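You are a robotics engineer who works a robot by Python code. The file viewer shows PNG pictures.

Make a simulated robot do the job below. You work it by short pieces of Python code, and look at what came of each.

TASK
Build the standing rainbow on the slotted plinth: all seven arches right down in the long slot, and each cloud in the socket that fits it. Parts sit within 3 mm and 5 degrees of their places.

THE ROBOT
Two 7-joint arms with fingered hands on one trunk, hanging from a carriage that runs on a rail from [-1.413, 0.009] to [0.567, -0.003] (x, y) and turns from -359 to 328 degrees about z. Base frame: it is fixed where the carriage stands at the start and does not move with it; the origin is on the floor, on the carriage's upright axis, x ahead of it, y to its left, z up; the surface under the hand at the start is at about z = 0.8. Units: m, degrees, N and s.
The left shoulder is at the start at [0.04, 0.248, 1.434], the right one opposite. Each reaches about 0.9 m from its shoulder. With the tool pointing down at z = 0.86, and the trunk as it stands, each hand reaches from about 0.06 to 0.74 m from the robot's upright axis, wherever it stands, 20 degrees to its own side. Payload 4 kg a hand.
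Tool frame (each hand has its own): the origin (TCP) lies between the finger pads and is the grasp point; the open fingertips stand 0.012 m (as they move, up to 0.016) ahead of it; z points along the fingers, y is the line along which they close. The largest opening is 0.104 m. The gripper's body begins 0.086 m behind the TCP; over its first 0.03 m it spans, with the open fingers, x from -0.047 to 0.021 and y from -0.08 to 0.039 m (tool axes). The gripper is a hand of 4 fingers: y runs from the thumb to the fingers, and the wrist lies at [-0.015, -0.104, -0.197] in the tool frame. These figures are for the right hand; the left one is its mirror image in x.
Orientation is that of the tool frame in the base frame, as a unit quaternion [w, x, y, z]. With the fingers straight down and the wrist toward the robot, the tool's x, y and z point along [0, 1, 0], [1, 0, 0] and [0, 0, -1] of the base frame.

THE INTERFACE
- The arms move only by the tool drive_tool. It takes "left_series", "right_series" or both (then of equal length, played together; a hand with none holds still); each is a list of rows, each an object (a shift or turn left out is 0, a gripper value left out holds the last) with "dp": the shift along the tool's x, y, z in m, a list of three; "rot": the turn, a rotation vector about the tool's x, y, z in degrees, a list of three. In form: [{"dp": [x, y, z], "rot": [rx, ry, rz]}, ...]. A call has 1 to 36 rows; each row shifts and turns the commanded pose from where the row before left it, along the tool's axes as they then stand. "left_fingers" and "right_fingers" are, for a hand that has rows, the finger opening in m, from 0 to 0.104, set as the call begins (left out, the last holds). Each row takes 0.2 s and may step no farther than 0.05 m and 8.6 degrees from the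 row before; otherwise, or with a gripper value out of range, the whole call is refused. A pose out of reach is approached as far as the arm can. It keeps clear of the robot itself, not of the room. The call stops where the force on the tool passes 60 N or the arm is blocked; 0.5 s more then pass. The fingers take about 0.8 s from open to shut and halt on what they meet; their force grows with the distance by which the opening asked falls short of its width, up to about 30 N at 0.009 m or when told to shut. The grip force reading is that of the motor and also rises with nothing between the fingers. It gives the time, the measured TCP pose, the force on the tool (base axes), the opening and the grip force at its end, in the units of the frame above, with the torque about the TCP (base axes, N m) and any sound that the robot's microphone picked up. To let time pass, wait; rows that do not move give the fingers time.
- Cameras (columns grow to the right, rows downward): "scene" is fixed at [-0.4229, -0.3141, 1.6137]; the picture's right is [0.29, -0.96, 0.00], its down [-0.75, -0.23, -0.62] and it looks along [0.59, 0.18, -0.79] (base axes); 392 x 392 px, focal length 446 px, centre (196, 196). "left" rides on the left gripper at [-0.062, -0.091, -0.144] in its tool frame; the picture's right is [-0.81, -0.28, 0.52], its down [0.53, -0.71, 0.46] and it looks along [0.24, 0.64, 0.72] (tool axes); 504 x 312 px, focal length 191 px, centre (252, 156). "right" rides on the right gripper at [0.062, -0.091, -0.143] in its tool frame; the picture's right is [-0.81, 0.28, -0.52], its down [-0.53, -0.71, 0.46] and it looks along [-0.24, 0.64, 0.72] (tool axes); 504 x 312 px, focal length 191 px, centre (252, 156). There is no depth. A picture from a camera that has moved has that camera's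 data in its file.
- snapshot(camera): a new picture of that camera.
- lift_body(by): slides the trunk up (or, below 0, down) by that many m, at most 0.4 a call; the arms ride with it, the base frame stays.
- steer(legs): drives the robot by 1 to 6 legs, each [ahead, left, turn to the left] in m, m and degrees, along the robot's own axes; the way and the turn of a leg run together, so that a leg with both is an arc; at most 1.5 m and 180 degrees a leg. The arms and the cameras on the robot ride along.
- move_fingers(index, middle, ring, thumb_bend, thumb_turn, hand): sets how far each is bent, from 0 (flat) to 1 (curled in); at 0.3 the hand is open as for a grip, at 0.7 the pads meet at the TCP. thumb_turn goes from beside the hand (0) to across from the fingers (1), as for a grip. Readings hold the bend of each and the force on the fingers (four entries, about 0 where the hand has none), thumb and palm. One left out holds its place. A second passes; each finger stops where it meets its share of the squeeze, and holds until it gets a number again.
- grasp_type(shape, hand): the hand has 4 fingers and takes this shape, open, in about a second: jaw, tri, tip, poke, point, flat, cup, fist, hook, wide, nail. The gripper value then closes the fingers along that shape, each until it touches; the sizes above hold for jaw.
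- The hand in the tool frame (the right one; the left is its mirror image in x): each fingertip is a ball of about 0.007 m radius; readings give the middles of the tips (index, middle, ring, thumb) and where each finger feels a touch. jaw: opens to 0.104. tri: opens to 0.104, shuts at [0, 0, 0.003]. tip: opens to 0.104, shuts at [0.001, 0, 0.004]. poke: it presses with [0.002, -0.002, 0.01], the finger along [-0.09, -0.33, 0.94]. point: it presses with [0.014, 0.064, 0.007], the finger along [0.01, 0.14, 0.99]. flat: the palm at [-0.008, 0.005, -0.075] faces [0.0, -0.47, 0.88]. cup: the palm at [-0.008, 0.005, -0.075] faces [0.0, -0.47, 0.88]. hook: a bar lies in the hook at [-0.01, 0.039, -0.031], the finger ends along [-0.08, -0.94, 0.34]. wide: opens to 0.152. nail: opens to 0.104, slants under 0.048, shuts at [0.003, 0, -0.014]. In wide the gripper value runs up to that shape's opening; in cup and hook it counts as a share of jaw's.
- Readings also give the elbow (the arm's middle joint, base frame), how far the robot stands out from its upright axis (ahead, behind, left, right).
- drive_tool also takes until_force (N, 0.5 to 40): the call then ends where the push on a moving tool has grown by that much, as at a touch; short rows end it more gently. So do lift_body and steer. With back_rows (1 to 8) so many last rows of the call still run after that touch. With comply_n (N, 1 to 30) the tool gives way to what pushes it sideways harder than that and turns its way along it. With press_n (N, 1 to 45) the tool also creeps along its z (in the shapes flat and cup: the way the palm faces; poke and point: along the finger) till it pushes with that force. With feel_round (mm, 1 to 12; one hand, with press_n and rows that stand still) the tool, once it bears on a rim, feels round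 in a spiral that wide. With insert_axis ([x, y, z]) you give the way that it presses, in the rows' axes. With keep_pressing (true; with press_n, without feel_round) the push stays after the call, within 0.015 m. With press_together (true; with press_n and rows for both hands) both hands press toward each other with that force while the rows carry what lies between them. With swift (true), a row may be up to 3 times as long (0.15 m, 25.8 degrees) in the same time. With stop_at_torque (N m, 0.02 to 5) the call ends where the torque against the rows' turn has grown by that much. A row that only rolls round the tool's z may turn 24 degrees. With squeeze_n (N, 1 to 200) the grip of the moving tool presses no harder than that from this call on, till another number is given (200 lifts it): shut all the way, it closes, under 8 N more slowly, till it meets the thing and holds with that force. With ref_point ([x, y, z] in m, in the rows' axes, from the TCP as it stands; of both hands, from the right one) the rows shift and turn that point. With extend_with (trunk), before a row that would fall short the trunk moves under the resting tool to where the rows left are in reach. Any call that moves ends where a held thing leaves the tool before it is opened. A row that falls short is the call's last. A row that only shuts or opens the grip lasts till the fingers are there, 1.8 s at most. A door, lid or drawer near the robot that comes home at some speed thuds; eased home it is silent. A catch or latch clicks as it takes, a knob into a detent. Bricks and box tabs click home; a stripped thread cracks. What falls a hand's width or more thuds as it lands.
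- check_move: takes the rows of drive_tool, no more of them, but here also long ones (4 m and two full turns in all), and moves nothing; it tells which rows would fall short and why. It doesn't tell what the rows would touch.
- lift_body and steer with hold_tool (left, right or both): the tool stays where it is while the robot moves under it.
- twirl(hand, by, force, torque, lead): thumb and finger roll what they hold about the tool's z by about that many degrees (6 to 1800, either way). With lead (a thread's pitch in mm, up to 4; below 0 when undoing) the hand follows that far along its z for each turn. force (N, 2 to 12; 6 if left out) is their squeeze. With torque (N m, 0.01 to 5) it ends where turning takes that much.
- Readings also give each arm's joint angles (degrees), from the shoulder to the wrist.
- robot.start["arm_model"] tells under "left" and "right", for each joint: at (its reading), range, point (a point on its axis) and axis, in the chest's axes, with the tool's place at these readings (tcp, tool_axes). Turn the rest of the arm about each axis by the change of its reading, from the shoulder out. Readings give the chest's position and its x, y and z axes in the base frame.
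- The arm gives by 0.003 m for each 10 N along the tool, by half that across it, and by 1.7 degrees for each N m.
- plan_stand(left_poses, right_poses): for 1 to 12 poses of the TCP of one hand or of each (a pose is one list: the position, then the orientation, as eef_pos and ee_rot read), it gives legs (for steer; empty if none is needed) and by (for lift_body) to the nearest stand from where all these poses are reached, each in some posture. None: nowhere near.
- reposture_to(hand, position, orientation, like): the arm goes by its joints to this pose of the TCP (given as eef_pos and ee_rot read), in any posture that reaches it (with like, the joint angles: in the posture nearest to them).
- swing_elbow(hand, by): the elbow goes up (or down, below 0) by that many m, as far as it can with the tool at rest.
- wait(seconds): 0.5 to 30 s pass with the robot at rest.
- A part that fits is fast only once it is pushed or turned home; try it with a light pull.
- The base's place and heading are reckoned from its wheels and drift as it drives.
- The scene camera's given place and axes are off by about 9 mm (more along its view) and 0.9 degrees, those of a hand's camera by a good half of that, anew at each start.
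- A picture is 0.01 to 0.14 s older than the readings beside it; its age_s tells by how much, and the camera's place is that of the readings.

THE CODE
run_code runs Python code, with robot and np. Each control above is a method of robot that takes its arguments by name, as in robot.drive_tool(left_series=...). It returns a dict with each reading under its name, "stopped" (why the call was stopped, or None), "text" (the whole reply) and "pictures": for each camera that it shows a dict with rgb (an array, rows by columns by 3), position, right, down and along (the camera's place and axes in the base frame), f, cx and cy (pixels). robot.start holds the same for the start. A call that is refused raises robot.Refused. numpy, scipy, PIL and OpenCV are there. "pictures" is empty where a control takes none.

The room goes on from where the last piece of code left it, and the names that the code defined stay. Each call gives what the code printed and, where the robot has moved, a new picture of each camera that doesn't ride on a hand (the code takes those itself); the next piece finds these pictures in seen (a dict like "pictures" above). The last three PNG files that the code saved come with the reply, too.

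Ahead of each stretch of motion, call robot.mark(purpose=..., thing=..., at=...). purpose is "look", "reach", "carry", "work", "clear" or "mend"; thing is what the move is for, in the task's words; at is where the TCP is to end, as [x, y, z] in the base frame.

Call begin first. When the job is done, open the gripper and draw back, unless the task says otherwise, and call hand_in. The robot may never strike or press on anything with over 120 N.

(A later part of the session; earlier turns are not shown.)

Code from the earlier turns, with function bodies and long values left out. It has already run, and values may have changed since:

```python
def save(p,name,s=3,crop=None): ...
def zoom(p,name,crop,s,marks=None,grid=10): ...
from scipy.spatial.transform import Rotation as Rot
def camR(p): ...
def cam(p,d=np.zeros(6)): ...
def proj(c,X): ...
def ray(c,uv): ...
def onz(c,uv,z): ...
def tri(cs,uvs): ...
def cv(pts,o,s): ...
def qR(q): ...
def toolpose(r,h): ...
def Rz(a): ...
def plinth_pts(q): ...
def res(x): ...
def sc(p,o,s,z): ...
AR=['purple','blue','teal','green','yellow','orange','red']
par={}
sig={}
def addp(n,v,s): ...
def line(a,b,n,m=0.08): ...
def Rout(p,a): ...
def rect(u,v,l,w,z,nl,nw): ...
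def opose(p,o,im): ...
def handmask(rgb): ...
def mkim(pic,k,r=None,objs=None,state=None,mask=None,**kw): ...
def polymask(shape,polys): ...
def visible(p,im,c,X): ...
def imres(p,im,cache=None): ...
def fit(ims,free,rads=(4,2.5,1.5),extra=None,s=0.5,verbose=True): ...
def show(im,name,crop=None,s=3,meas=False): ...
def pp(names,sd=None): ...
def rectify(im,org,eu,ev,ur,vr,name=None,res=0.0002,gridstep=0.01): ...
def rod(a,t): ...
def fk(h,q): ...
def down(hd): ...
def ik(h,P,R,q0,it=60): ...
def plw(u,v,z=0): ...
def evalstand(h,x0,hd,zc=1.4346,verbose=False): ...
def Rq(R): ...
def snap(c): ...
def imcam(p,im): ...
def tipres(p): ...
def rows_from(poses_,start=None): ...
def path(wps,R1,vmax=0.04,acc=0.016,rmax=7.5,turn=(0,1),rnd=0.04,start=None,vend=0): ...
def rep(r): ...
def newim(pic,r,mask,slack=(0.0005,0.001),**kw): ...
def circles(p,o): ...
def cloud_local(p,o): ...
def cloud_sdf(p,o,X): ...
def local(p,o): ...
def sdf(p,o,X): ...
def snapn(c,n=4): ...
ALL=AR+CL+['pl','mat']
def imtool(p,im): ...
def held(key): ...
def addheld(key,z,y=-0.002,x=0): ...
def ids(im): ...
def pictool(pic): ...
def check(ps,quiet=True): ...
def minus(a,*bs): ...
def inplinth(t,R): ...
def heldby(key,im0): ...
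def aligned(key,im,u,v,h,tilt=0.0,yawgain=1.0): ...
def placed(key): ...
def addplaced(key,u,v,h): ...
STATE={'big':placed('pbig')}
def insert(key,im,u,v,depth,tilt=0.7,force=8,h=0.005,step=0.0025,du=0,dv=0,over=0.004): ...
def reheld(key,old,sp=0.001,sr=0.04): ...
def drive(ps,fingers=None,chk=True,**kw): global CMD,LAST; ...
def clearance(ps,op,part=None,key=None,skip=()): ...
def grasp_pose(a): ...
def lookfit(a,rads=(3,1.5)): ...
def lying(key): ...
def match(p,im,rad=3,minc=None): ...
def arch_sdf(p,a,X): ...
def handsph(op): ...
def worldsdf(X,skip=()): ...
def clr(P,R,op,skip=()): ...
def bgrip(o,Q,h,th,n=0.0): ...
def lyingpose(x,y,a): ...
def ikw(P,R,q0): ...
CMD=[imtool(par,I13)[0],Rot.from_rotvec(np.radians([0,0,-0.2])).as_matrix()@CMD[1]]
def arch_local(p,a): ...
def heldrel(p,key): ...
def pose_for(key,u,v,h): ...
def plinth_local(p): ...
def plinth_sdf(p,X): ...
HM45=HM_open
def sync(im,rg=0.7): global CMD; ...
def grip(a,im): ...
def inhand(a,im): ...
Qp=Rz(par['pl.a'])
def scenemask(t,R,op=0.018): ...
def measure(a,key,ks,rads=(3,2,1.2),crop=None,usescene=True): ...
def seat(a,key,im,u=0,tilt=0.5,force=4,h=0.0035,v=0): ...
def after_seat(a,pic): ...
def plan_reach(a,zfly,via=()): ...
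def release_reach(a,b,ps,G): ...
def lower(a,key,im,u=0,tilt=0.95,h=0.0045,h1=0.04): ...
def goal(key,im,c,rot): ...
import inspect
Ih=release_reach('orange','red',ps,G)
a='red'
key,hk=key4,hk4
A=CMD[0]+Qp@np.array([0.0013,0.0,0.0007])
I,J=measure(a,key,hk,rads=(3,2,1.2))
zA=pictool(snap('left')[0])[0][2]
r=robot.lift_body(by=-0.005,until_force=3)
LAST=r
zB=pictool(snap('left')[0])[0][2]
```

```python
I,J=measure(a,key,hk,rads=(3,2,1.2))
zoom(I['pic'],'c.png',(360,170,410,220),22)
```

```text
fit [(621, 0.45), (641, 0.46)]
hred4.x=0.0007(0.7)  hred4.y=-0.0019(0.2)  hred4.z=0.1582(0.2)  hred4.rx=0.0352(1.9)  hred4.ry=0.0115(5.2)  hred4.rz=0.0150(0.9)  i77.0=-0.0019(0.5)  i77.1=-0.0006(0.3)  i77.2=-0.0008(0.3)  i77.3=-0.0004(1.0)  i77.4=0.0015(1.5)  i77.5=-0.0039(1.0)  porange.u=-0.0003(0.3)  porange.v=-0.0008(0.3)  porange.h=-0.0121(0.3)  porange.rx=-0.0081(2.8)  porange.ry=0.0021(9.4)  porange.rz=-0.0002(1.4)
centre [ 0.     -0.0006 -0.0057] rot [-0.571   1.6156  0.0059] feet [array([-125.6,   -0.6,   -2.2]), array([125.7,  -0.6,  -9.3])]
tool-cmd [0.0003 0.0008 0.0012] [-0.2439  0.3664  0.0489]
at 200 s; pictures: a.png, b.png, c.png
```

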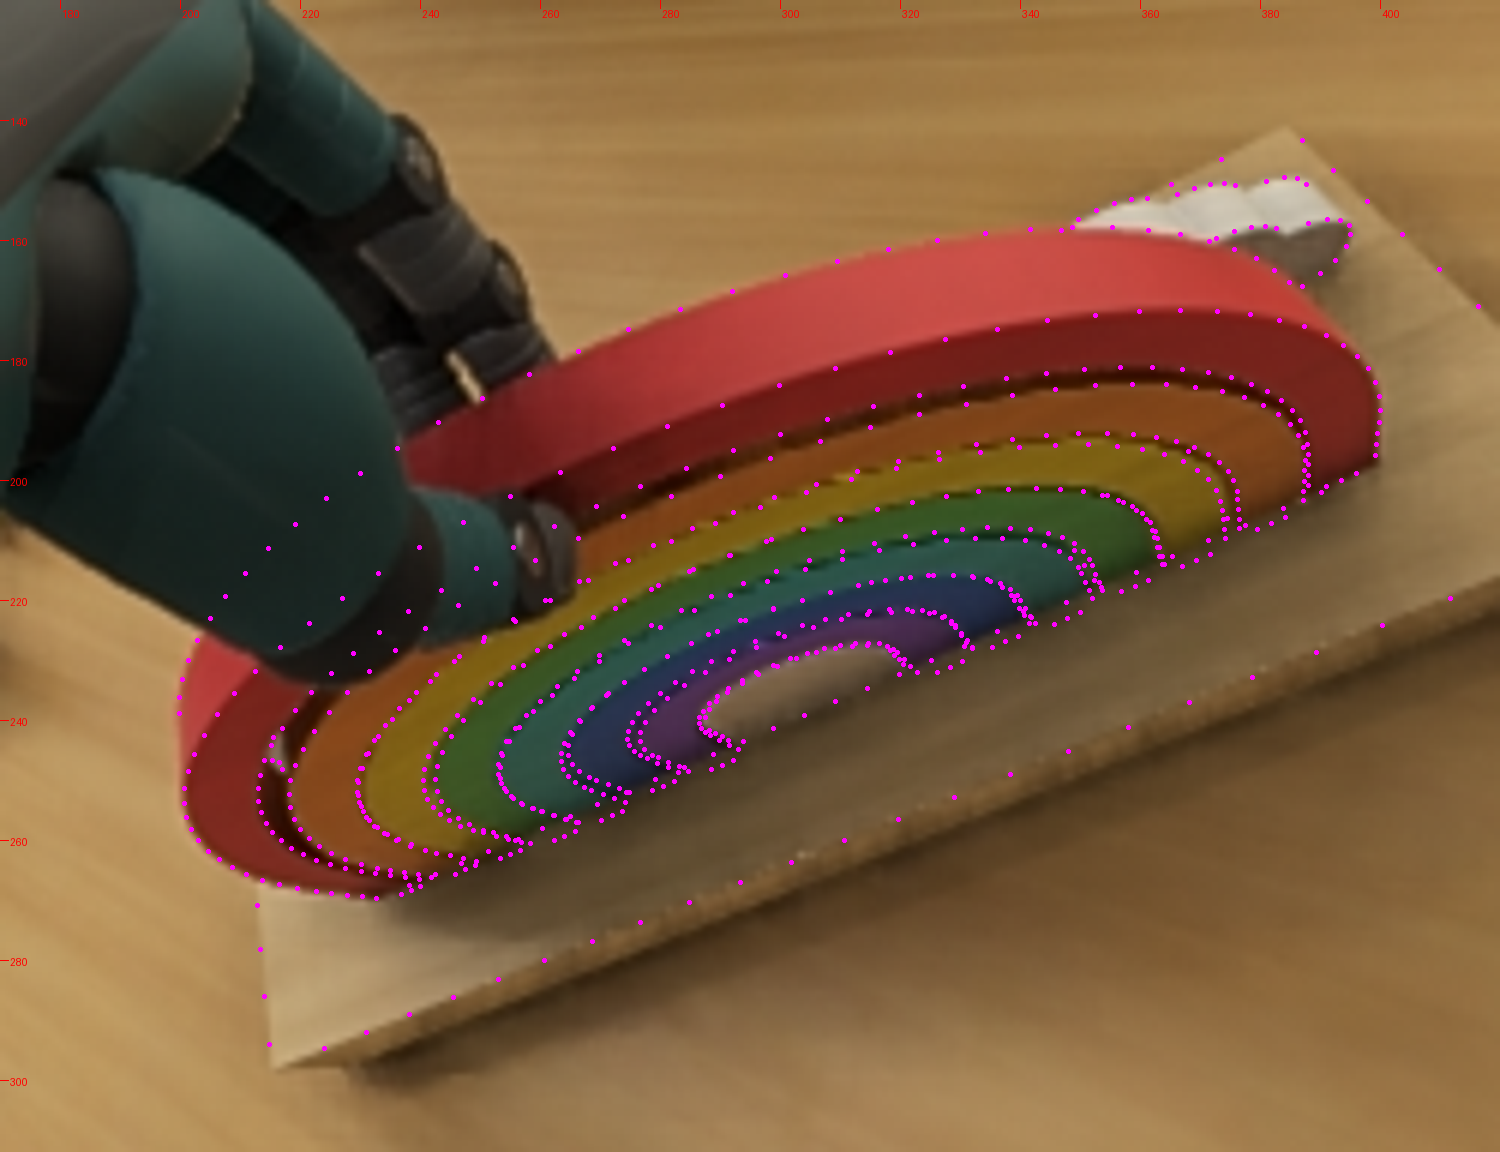

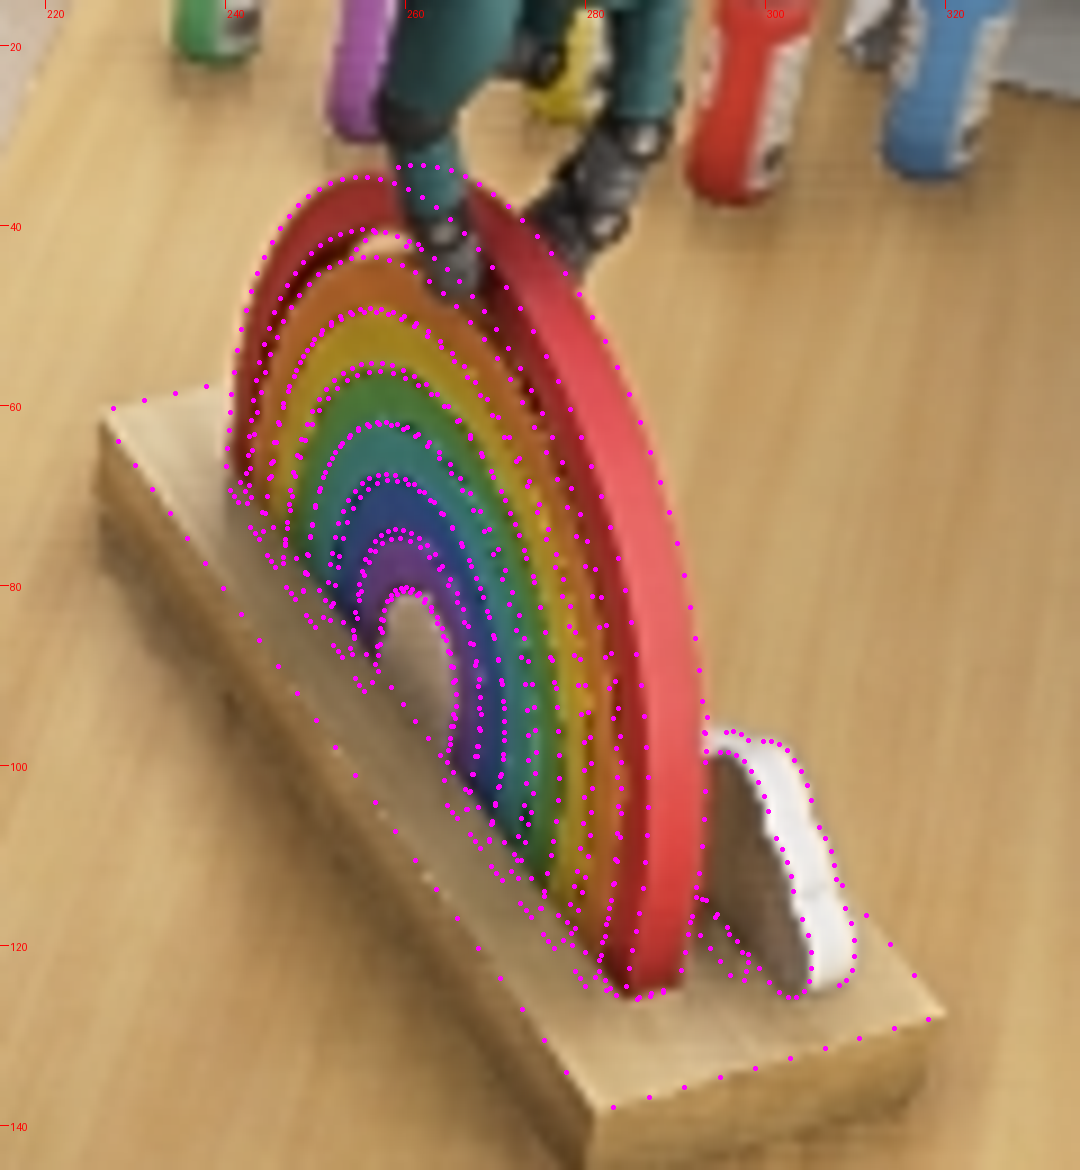

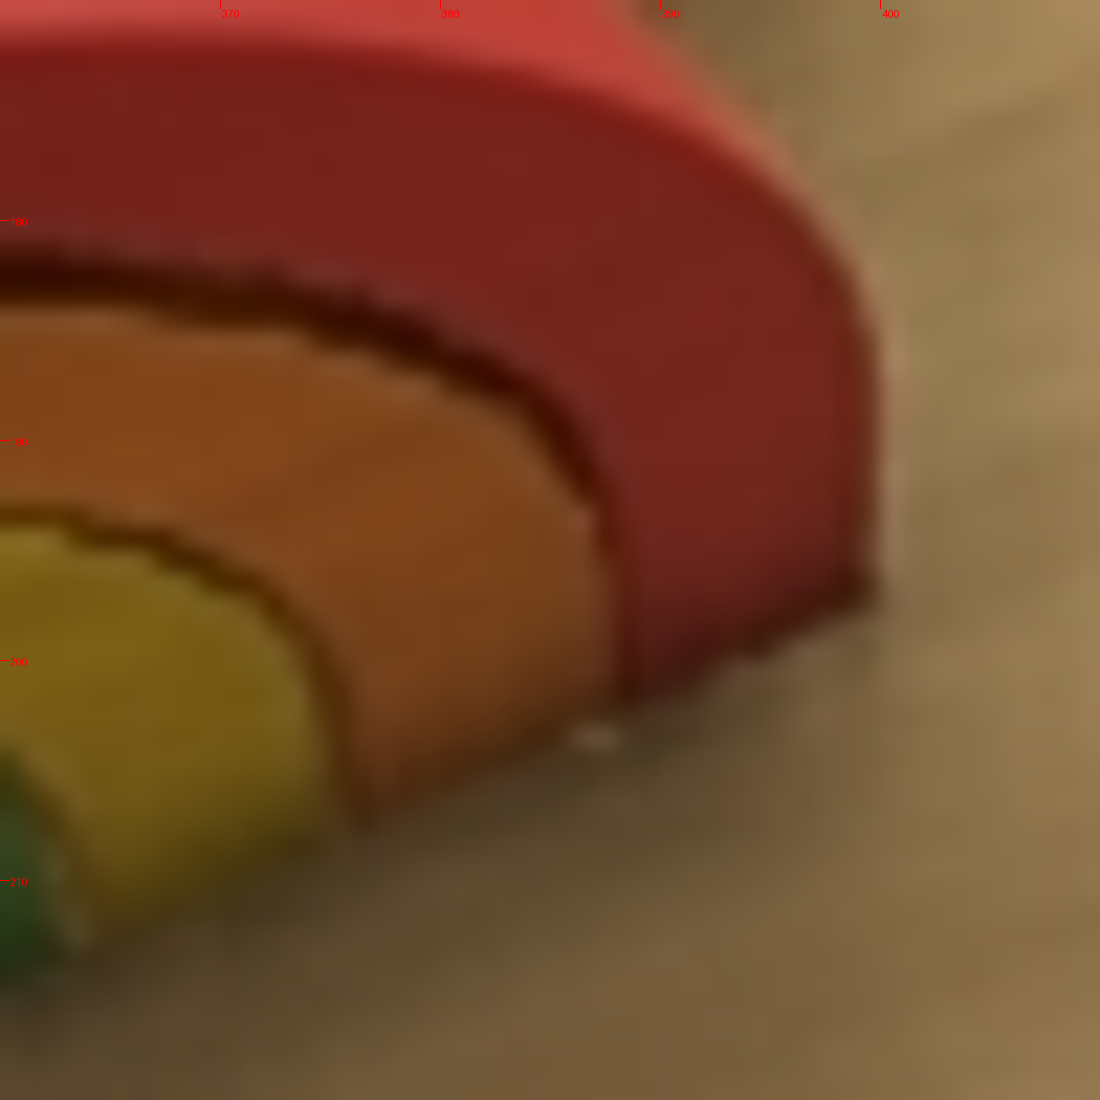

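```python
CMD[0][2]+=0.001; I['cmd'][0]=CMD[0].copy()
z0=pictool(I['pic'])[0][2]+0.0057
par[key+'.ry']=0.017
A,RA=goal(key,I,(0.0,-0.0001,-0.0105),(-0.15,0.15,0.0))
rv=Rot.from_matrix(CMD[1].T@RA).as_rotvec()
print(Qp.T@(A-CMD[0]),np.degrees(Qp.T@CMD[1]@rv))
ps=[(CMD[0]+(A-CMD[0])*f,CMD[1]@Rot.from_rotvec(f*rv).as_matrix()) for f in (.35,.7,1)]+[(A-[0,0,0.002*k],RA) for k in range(1,6)]
r=drive(ps,until_force=4)
pic=snapn('left');scn=snapn('scene')
print('depth',z0-pictool(pic)[0][2],r['left_fingertips'],r.get('left_touch'))
zoom(pic,'a.png',(170,120,420,312),6);zoom(scn,'b.png',(215,15,335,145),9)
```

```text
[-0.0041 -0.0007 -0.0048] [ 0.4175 -1.1527 -0.0109]
t 201.4 stop stopped in row 7 (left hand): the force on the tool changed by as much as was asked; the commanded pose now lies on the row's line, as far along as the tool got pos [ 0.56   -0.2393  0.9793] err mm [ 1.4 -0.   0.1] rot err [0.15 0.28 0.01] F [-0.7, -0.3, 1.2] M [0.01, 0.01, -0.01] w 0.0093 g 12.4 [9.3, 3.4, 0.1, 0.0, 12.8, 0.1]
["left joints allow a turn about the tool's z of: [140.0, -180.0]", "stopped in row 7 (left hand): the force on the tool changed by as much as was asked; the commanded pose now lies on the row's line, as far along as the tool got"]
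depth 0.011541277995042787 [[-0.008, 0.0099, 0.005], [0.0095, 0.011, 0.0035], [0.0248, -0.0037, -0.066], [-0.0001, -0.0167, 0.0033]] [[-0.0079, 0.0057, 0.004], [0.0084, 0.0064, 0.0042], None, [0.0005, -0.0122, 0.0038]]
at 201 s; pictures: scene, a.png, b.png
```

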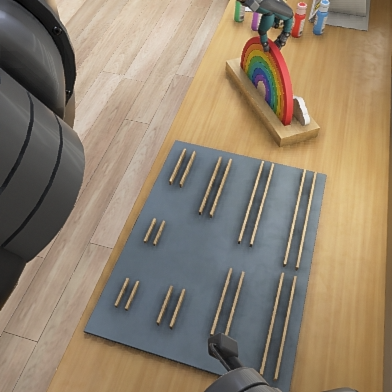

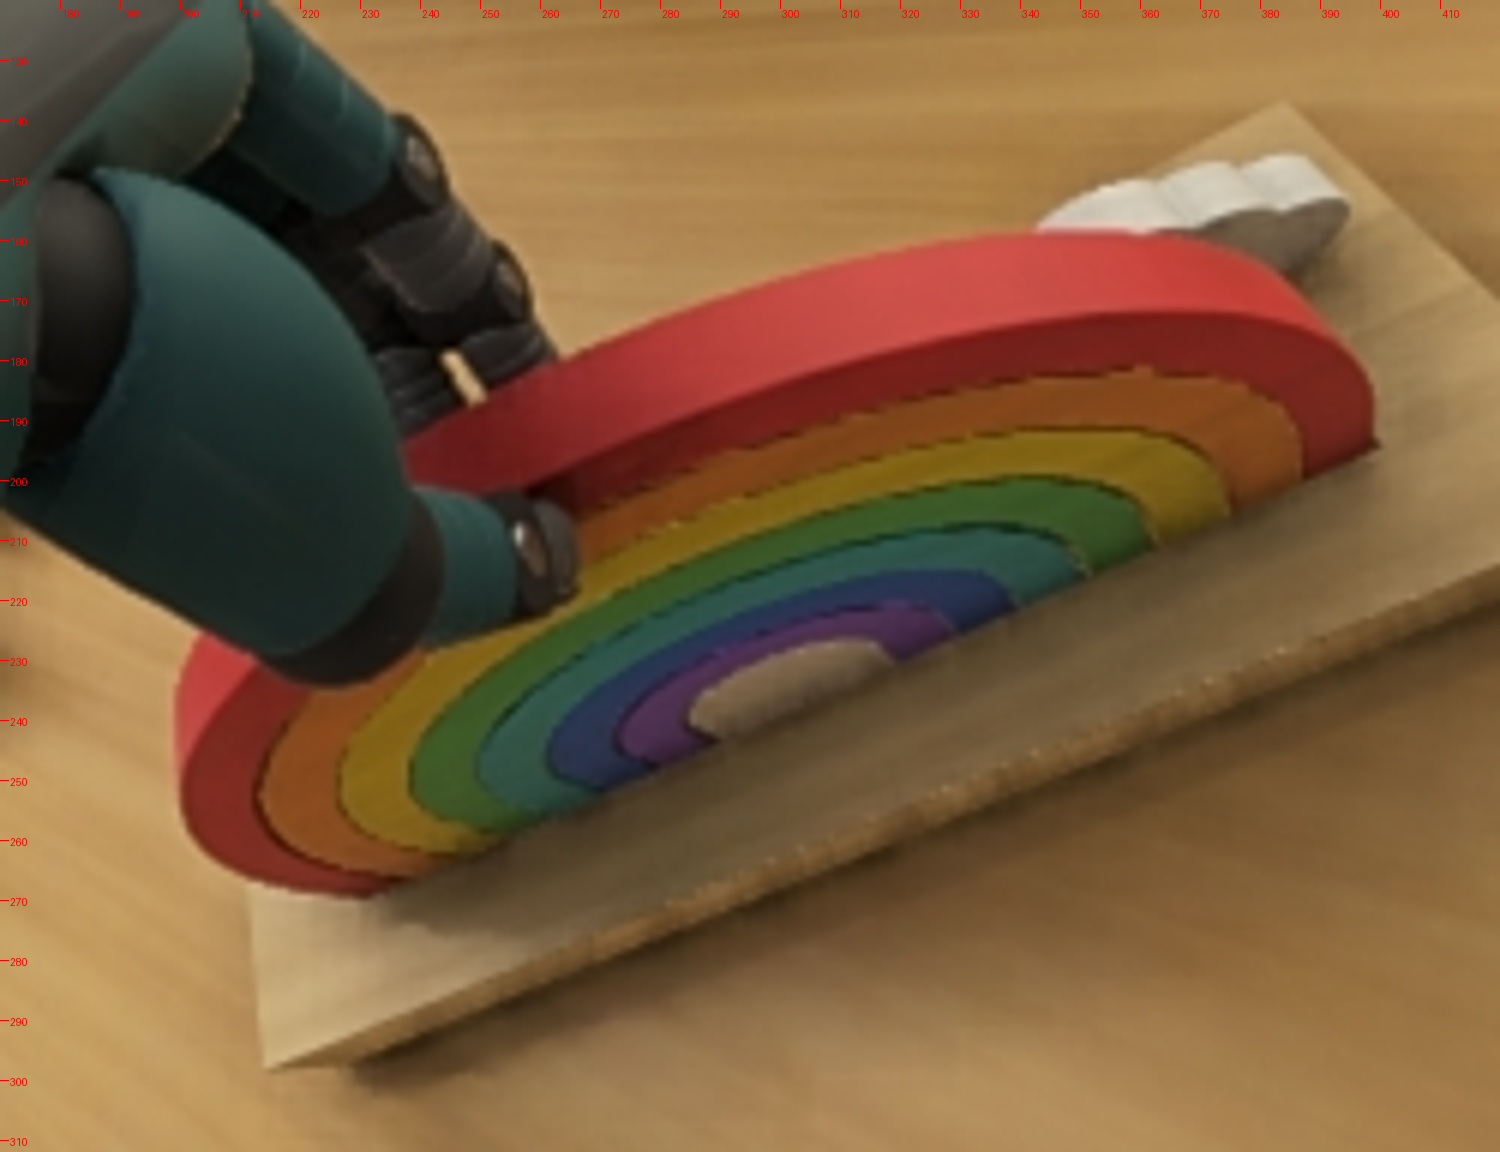

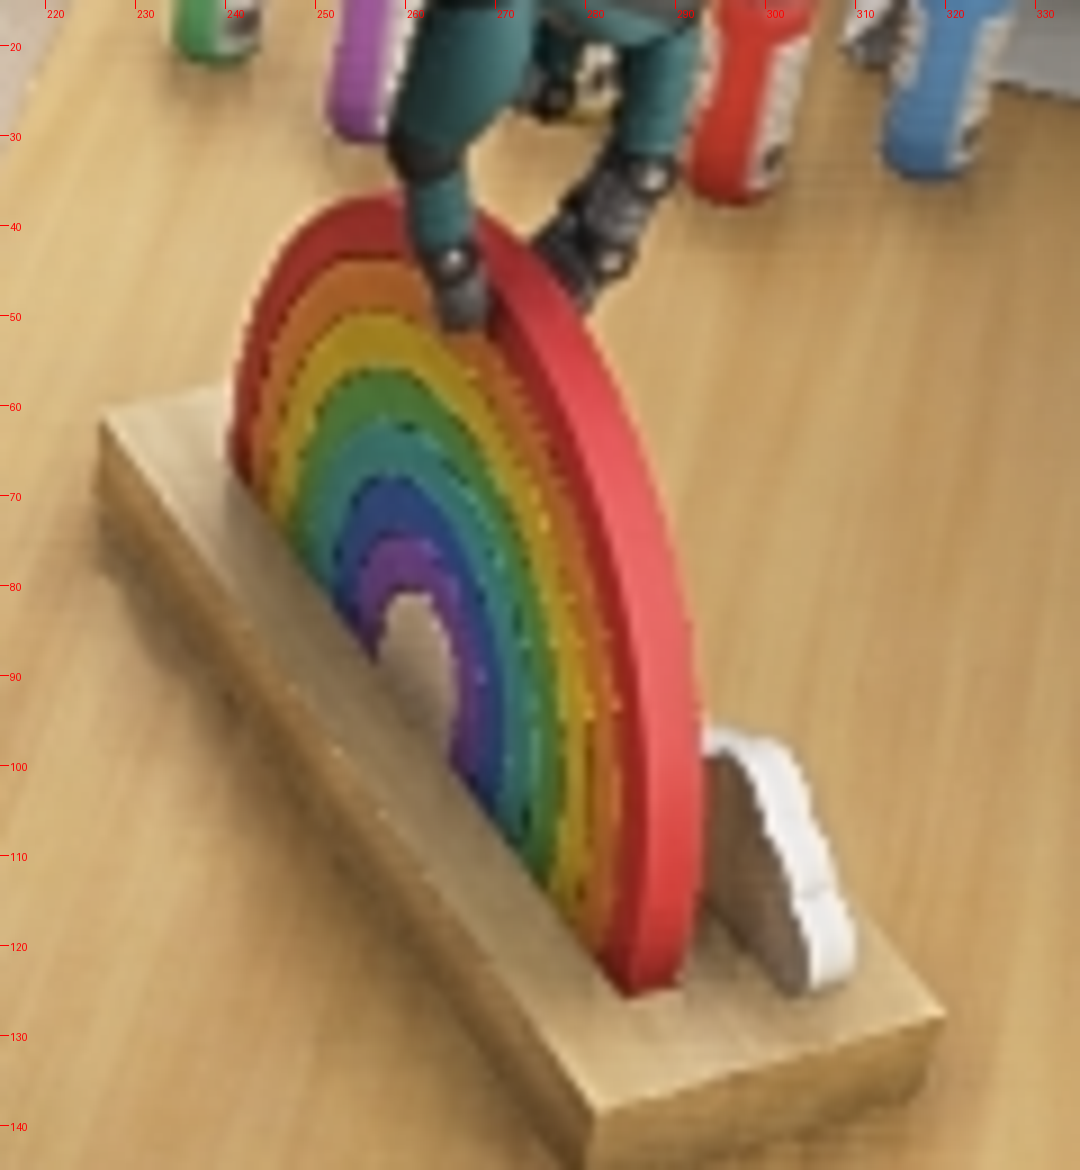

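```python
I,J=measure(a,key,hk,rads=(2,1.5,1.2))
Ix=after_seat('red',I['pic'])
print(CMD[0])
```

```text
fit [(608, 0.48), (626, 0.43)]
hred4.x=0.0007(0.7)  hred4.y=-0.0016(0.2)  hred4.z=0.1579(0.2)  hred4.rx=0.0333(2.1)  hred4.ry=0.0185(5.4)  hred4.rz=0.0159(1.0)  i78.0=-0.0028(0.5)  i78.1=0.0001(0.3)  i78.2=0.0015(0.3)  i78.3=0.0007(1.0)  i78.4=0.0014(1.5)  i78.5=-0.0041(1.0)  porange.u=-0.0000(0.3)  porange.v=-0.0012(0.3)  porange.h=-0.0126(0.3)  porange.rx=-0.0097(3.1)  porange.ry=-0.0000(9.6)  porange.rz=0.0028(1.5)
centre [ 0.0009 -0.001  -0.0127] rot [-0.1403 -0.031  -0.0543] feet [array([-124.8,   -0.9,  -12.8]), array([126.6,  -1.1, -12.7])]
tool-cmd [0.0014 0.0002 0.0001] [-0.0933  0.36    0.0506]
fit [(606, 0.48)]
pred.u=0.0009(0.3)  pred.v=-0.0007(0.2)  pred.h=-0.0123(0.3)  pred.rx=-0.0022(2.4)  pred.ry=0.0031(9.3)  pred.rz=-0.0002(1.2)
tool-cmd [0.0013 0.0003 0.0004] [-0.1119  0.3004  0.0519]
[ 0.5592 -0.2392  0.9794]
at 201 s; pictures: a.png, b.png
```

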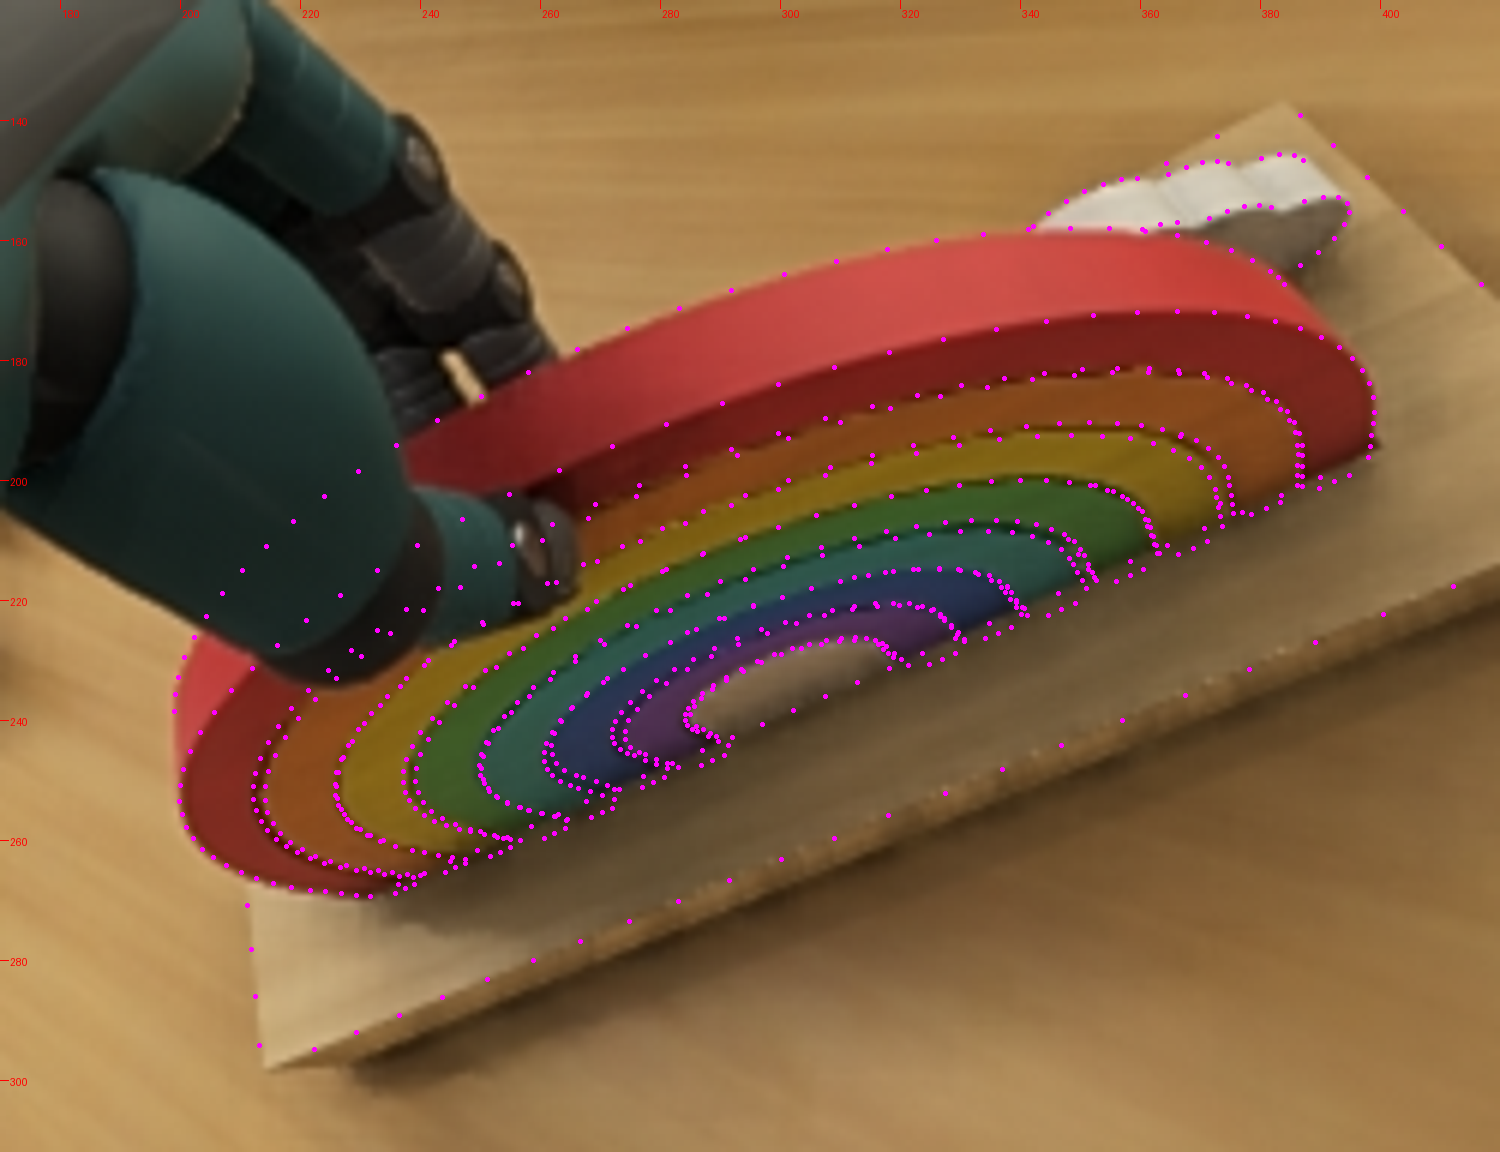

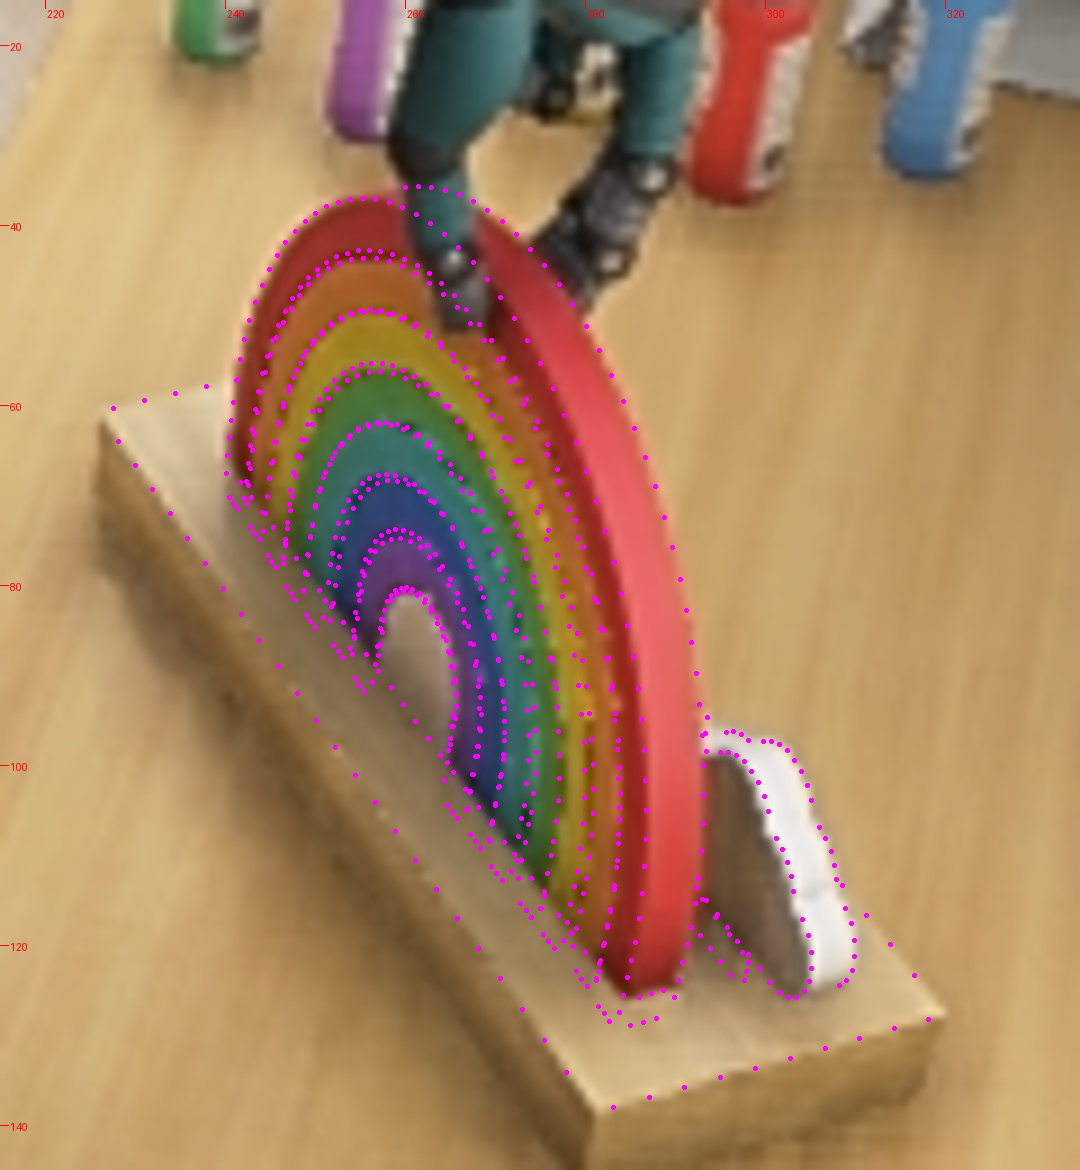

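```python
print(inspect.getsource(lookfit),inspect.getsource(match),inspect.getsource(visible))
c0=imcam(par,Ix)
from itertools import product
mask=Ih['mask']
print(type(mask),getattr(mask,'shape',None),mask.mean() if hasattr(mask,'mean') else '')
```

```text
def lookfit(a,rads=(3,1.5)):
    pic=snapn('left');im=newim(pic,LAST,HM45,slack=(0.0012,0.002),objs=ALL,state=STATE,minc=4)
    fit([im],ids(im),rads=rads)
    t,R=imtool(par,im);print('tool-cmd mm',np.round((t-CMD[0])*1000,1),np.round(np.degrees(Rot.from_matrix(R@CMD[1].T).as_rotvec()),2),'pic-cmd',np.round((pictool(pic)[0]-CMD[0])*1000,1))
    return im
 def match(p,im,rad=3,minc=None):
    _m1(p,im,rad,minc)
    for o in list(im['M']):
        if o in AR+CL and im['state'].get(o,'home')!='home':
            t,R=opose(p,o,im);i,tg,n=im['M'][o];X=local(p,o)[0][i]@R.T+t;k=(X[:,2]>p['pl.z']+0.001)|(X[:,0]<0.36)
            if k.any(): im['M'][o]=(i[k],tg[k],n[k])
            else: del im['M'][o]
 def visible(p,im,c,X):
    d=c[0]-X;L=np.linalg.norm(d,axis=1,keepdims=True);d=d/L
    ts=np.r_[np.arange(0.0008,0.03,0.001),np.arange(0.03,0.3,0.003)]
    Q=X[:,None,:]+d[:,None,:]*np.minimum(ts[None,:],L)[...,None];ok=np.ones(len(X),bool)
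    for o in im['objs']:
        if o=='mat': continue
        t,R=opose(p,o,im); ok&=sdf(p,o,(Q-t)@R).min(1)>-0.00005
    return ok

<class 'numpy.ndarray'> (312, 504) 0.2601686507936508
at 201 s; pictures: none, as the robot has not moved
```

```python
print(mask[200,100],mask[50,400])
res=[]
for du,dv,dz in product((-0.08,0,0.05),(-0.06,-0.03,0,0.05),(0.1,0.14)):
    d=Qp@np.array([du,dv,dz]);c=(c0[0]+d,)+tuple(c0[1:])
    out=[]
    for o in ('small','big','red'):
        t,R=opose(par,o,Ix);X=local(par,o)[0]@R.T+t;X=X[X[:,2]>par['pl.z']+0.001]
        v=visible(par,Ix,c,X);px=proj(c,X[v]).round().astype(int)
        ok=(px[:,0]>=0)&(px[:,0]<504)&(px[:,1]>=0)&(px[:,1]<312);px=px[ok]
        out.append(int((mask[px[:,1],px[:,0]]==mask[50,400]).sum()))
    print(du,dv,dz,out)
```

```text
True False
-0.08 -0.06 0.1 [60, 61, 100]
-0.08 -0.06 0.14 [61, 61, 106]
-0.08 -0.03 0.1 [23, 56, 152]
-0.08 -0.03 0.14 [35, 60, 153]
-0.08 0 0.1 [0, 51, 137]
-0.08 0 0.14 [16, 53, 145]
-0.08 0.05 0.1 [0, 40, 100]
-0.08 0.05 0.14 [0, 44, 96]
0 -0.06 0.1 [61, 61, 139]
0 -0.06 0.14 [61, 61, 151]
0 -0.03 0.1 [40, 53, 149]
0 -0.03 0.14 [48, 56, 151]
0 0 0.1 [0, 44, 134]
0 0 0.14 [11, 48, 147]
0 0.05 0.1 [0, 34, 96]
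0 0.05 0.14 [0, 36, 104]
0.05 -0.06 0.1 [60, 60, 149]
0.05 -0.06 0.14 [60, 61, 151]
0.05 -0.03 0.1 [47, 50, 149]
0.05 -0.03 0.14 [51, 53, 151]
0.05 0 0.1 [7, 39, 143]
0.05 0 0.14 [32, 45, 151]
0.05 0.05 0.1 [2, 28, 116]
0.05 0.05 0.14 [5, 33, 133]
at 201 s; pictures: none, as the robot has not moved
```

```python
E=CMD[0]+Qp@np.array([-0.02,-0.035,0.15])
ps=path([CMD[0]+[0,0,0.07],E],CMD[1],rnd=[0.035],acc=0.012)
print(clearance(ps,0.04),check(ps))
robot.mark(purpose='clear',thing='red arch',at=E.tolist())
r=drive([tuple(CMD)],fingers=0.04)
assert r['left_grasp_force']<1
r=drive(ps,fingers=0.08)
pic=snapn('left');scn=snapn('scene')
zoom(pic,'a.png',(200,150,420,312),7);zoom(scn,'b.png',(215,15,335,145),9)
```

```text
['8h:red', '8h:red', '19h:red', '43h:red', '73h:red', '101h:red', '120h:red', '131h:red'] True
t 202.6 stop None pos [ 0.5582 -0.2399  0.9782] err mm [-1.  -0.7 -1.2] rot err [0.15 0.28 0.01] F [0.7, 0.2, -0.3] M [-0.01, 0.0, -0.01] w 0.0388 g 0.1 [0.0, 0.0, 0.1, 0.1, 0.0, 0.0]
["left joints allow a turn about the tool's z of: [140.0, -180.0]"]
t 204.6 stop None pos [ 0.5635 -0.2806  1.1286] err mm [-0.8 -1.5 -0.8] rot err [ 0.15  0.28 -0.1 ] F [-1.5, 0.5, 0.3] M [-0.01, -0.04, -0.02] w 0.0822 g 0.0 [0.0, 0.1, 0.0, 0.1, 0.0, 0.1]
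["left joints allow a turn about the tool's z of: [180.0, -80.0]"]
at 205 s; pictures: scene, a.png, b.png
```

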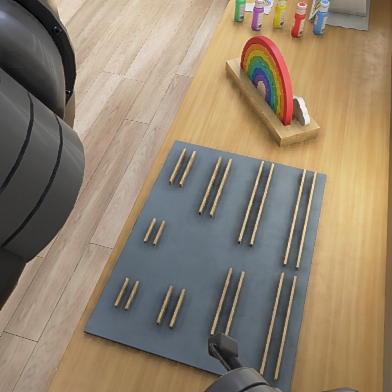

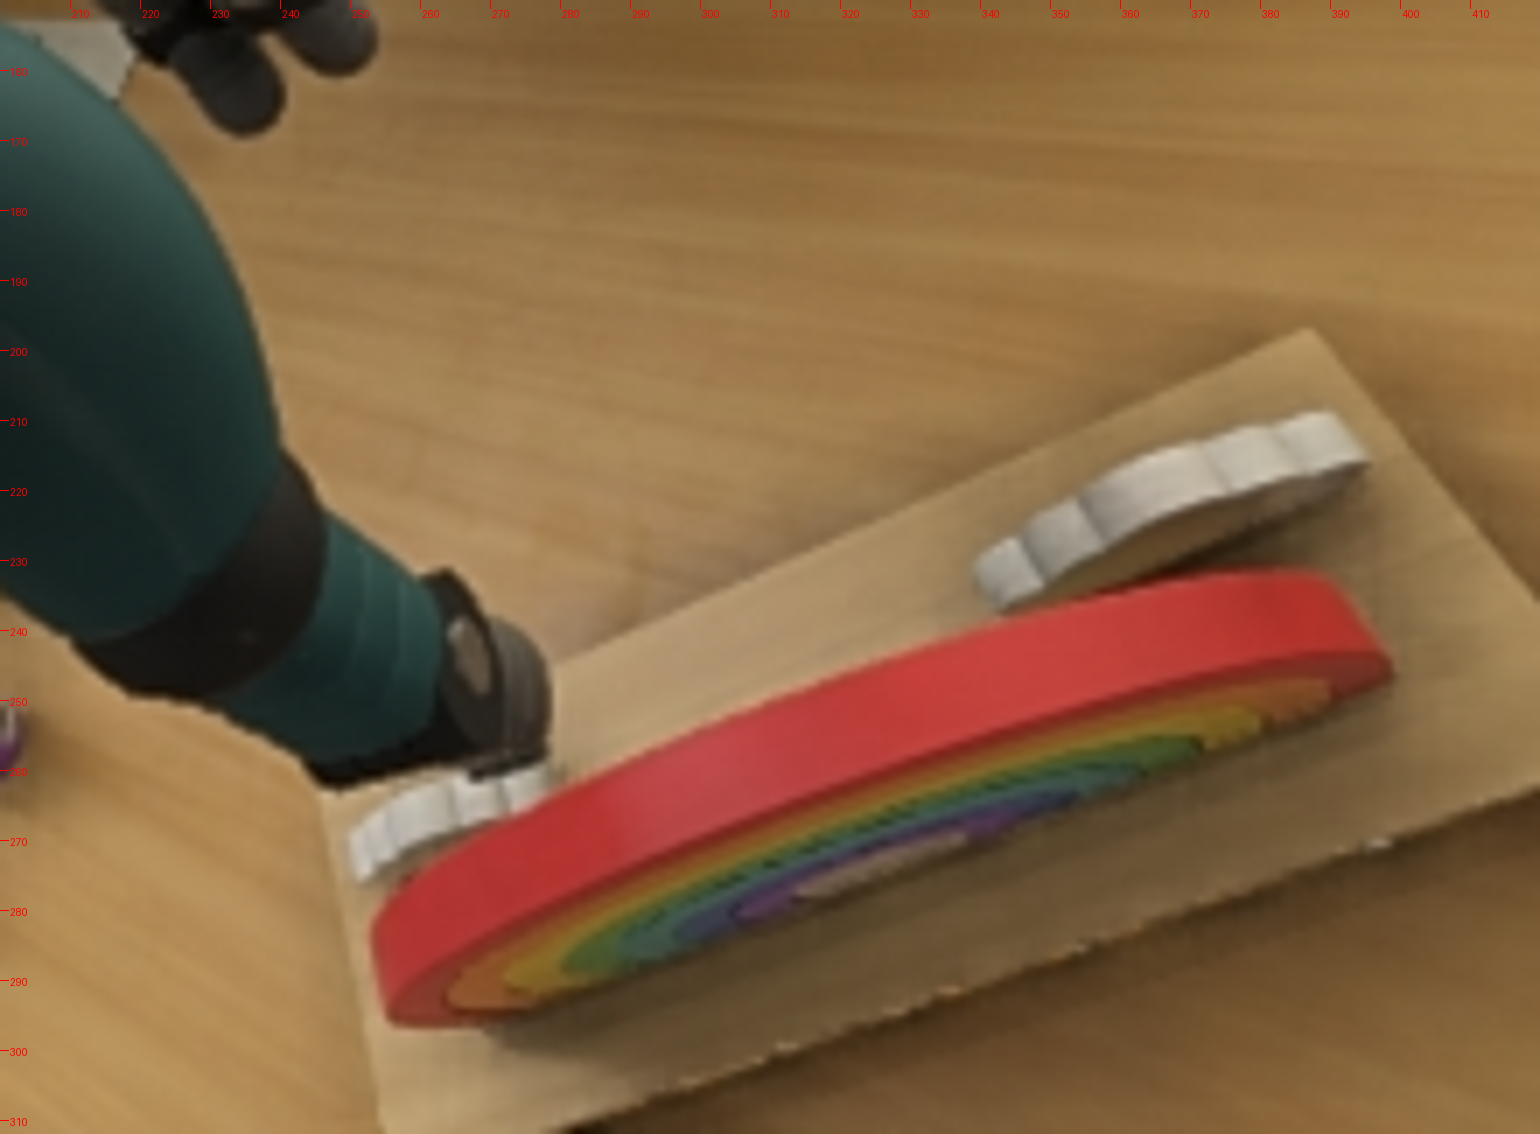

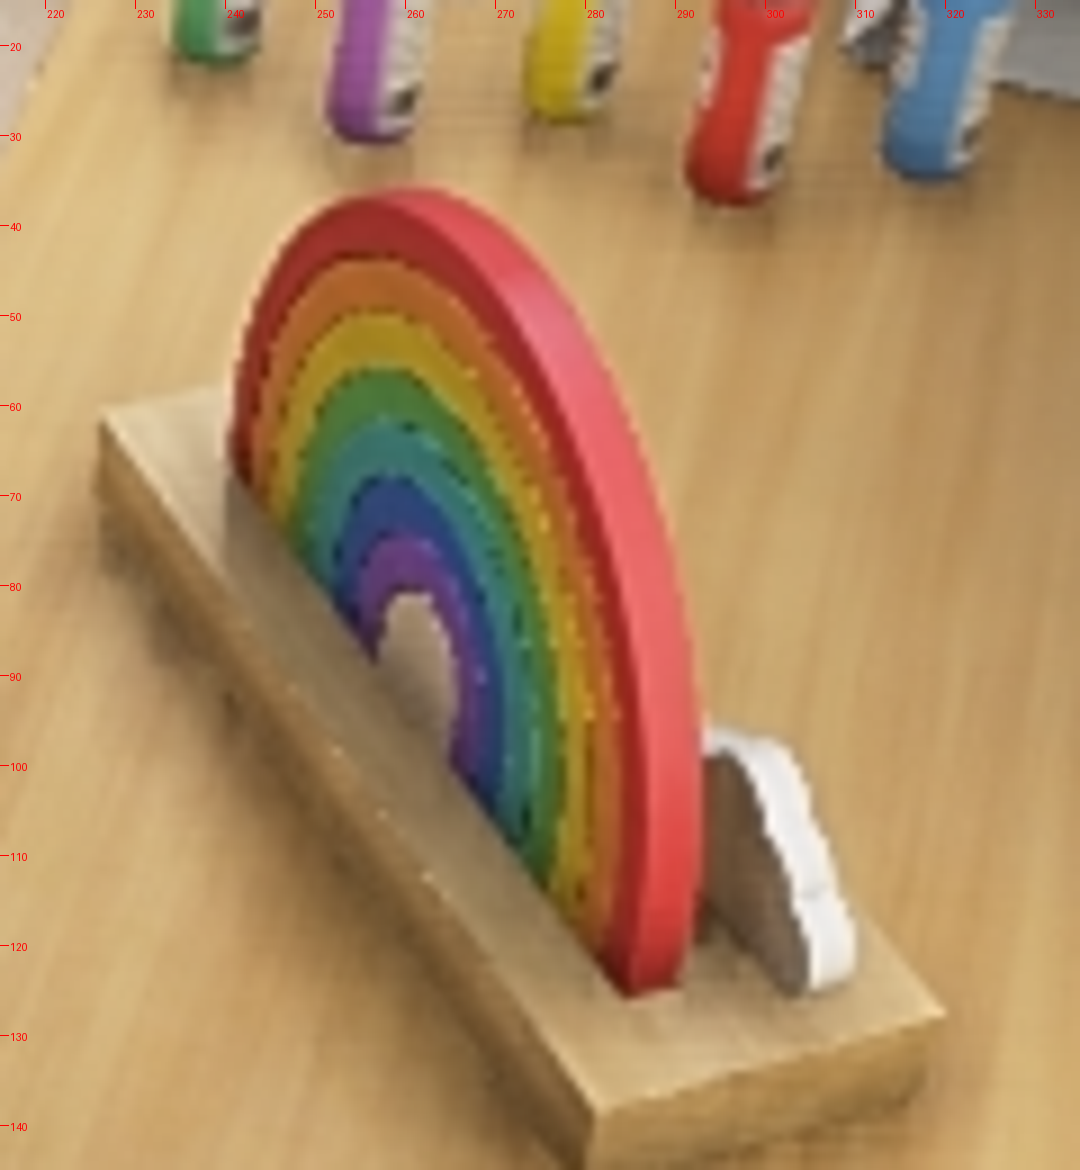

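```python
from PIL import Image,ImageDraw
m=Image.fromarray((HM45*255).astype('uint8'));dr=ImageDraw.Draw(m)
dr.polygon([(195,145),(245,205),(282,240),(281,262),(246,265),(195,240)],fill=255)
HM80=np.array(m)>0
If=newim(pic,LAST,HM80,slack=(0.0015,0.003),objs=ALL,state=STATE,minc=4)
Jf=mkim(scn,'scene',objs=[o for o in ALL if o!='mat'],state=STATE,wt=0.7)
Ix['state']=dict(STATE)
parts=AR+['big','small']
for o in parts:
    for n,s_ in (('u',.002),('v',.001),('h',.0015),('rx',.04),('ry',.02),('rz',.02)):
        k_=f'p{o}.{n}';sig[k_]=((par[k_] if o in('big','small') and n in 'uv' else -0.0133 if n=='h' else 0.0),s_)
fr=[f'p{o}.{n}' for o in parts for n in 'u v h rx ry rz'.split()]+ids(If)+ids(Ix)
fit([If],ids(If),rads=(3,1.5))
sd=fit([If,Jf,Ix],fr,rads=(1.5,1.2))
for o in parts: print(o,np.round([par[f'p{o}.{n}']*1000 for n in 'uvh'],1),np.round(np.degrees([par[f'p{o}.{n}'] for n in('rx','ry','rz')]),1),'sd',np.round([sd[f'p{o}.{n}']*1000 for n in 'uvh'],1))
show(If,'a.png',(220,170,420,312),7);show(Jf,'b.png',(215,15,335,145),9)
s0=np.asarray(robot.start['pictures']['scene']['rgb']);s1=np.asarray(scn['rgb']).astype('uint8')
Image.fromarray(np.hstack([s0,s1])).resize((1568,784),Image.LANCZOS).save('c.png')
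```

```text
fit [(695, 0.61)]
fit [(666, 0.41), (681, 0.37), (600, 0.39)]
purple [ -0.3   0.1 -14.7] [0.6 0.  0.4] sd [0.6 0.4 0.6]
blue [  0.9  -0.7 -13.3] [0.4 0.2 0.2] sd [0.6 0.5 0.6]
teal [  1.3   0.7 -12.4] [-0.   0.1  0. ] sd [0.5 0.3 0.4]
green [  0.1   0.1 -12.1] [0.5 0.4 0.2] sd [0.4 0.3 0.4]
yellow [ -0.   -0.6 -12.8] [-0.3  0.  -0. ] sd [0.5 0.2 0.3]
orange [ -0.9  -0.7 -12.8] [-0.3  0.1 -0. ] sd [0.5 0.2 0.3]
red [  0.2  -0.7 -12.7] [-0.2  0.1 -0. ] sd [0.5 0.2 0.2]
big [-108.   -40.2  -13. ] [-0.7 -0.1 -0.5] sd [0.4 0.4 0.5]
small [118.5 -39.8 -13.2] [0.9 0.  0.3] sd [1.  0.7 1.4]
at 205 s; pictures: a.png, b.png, c.png
```

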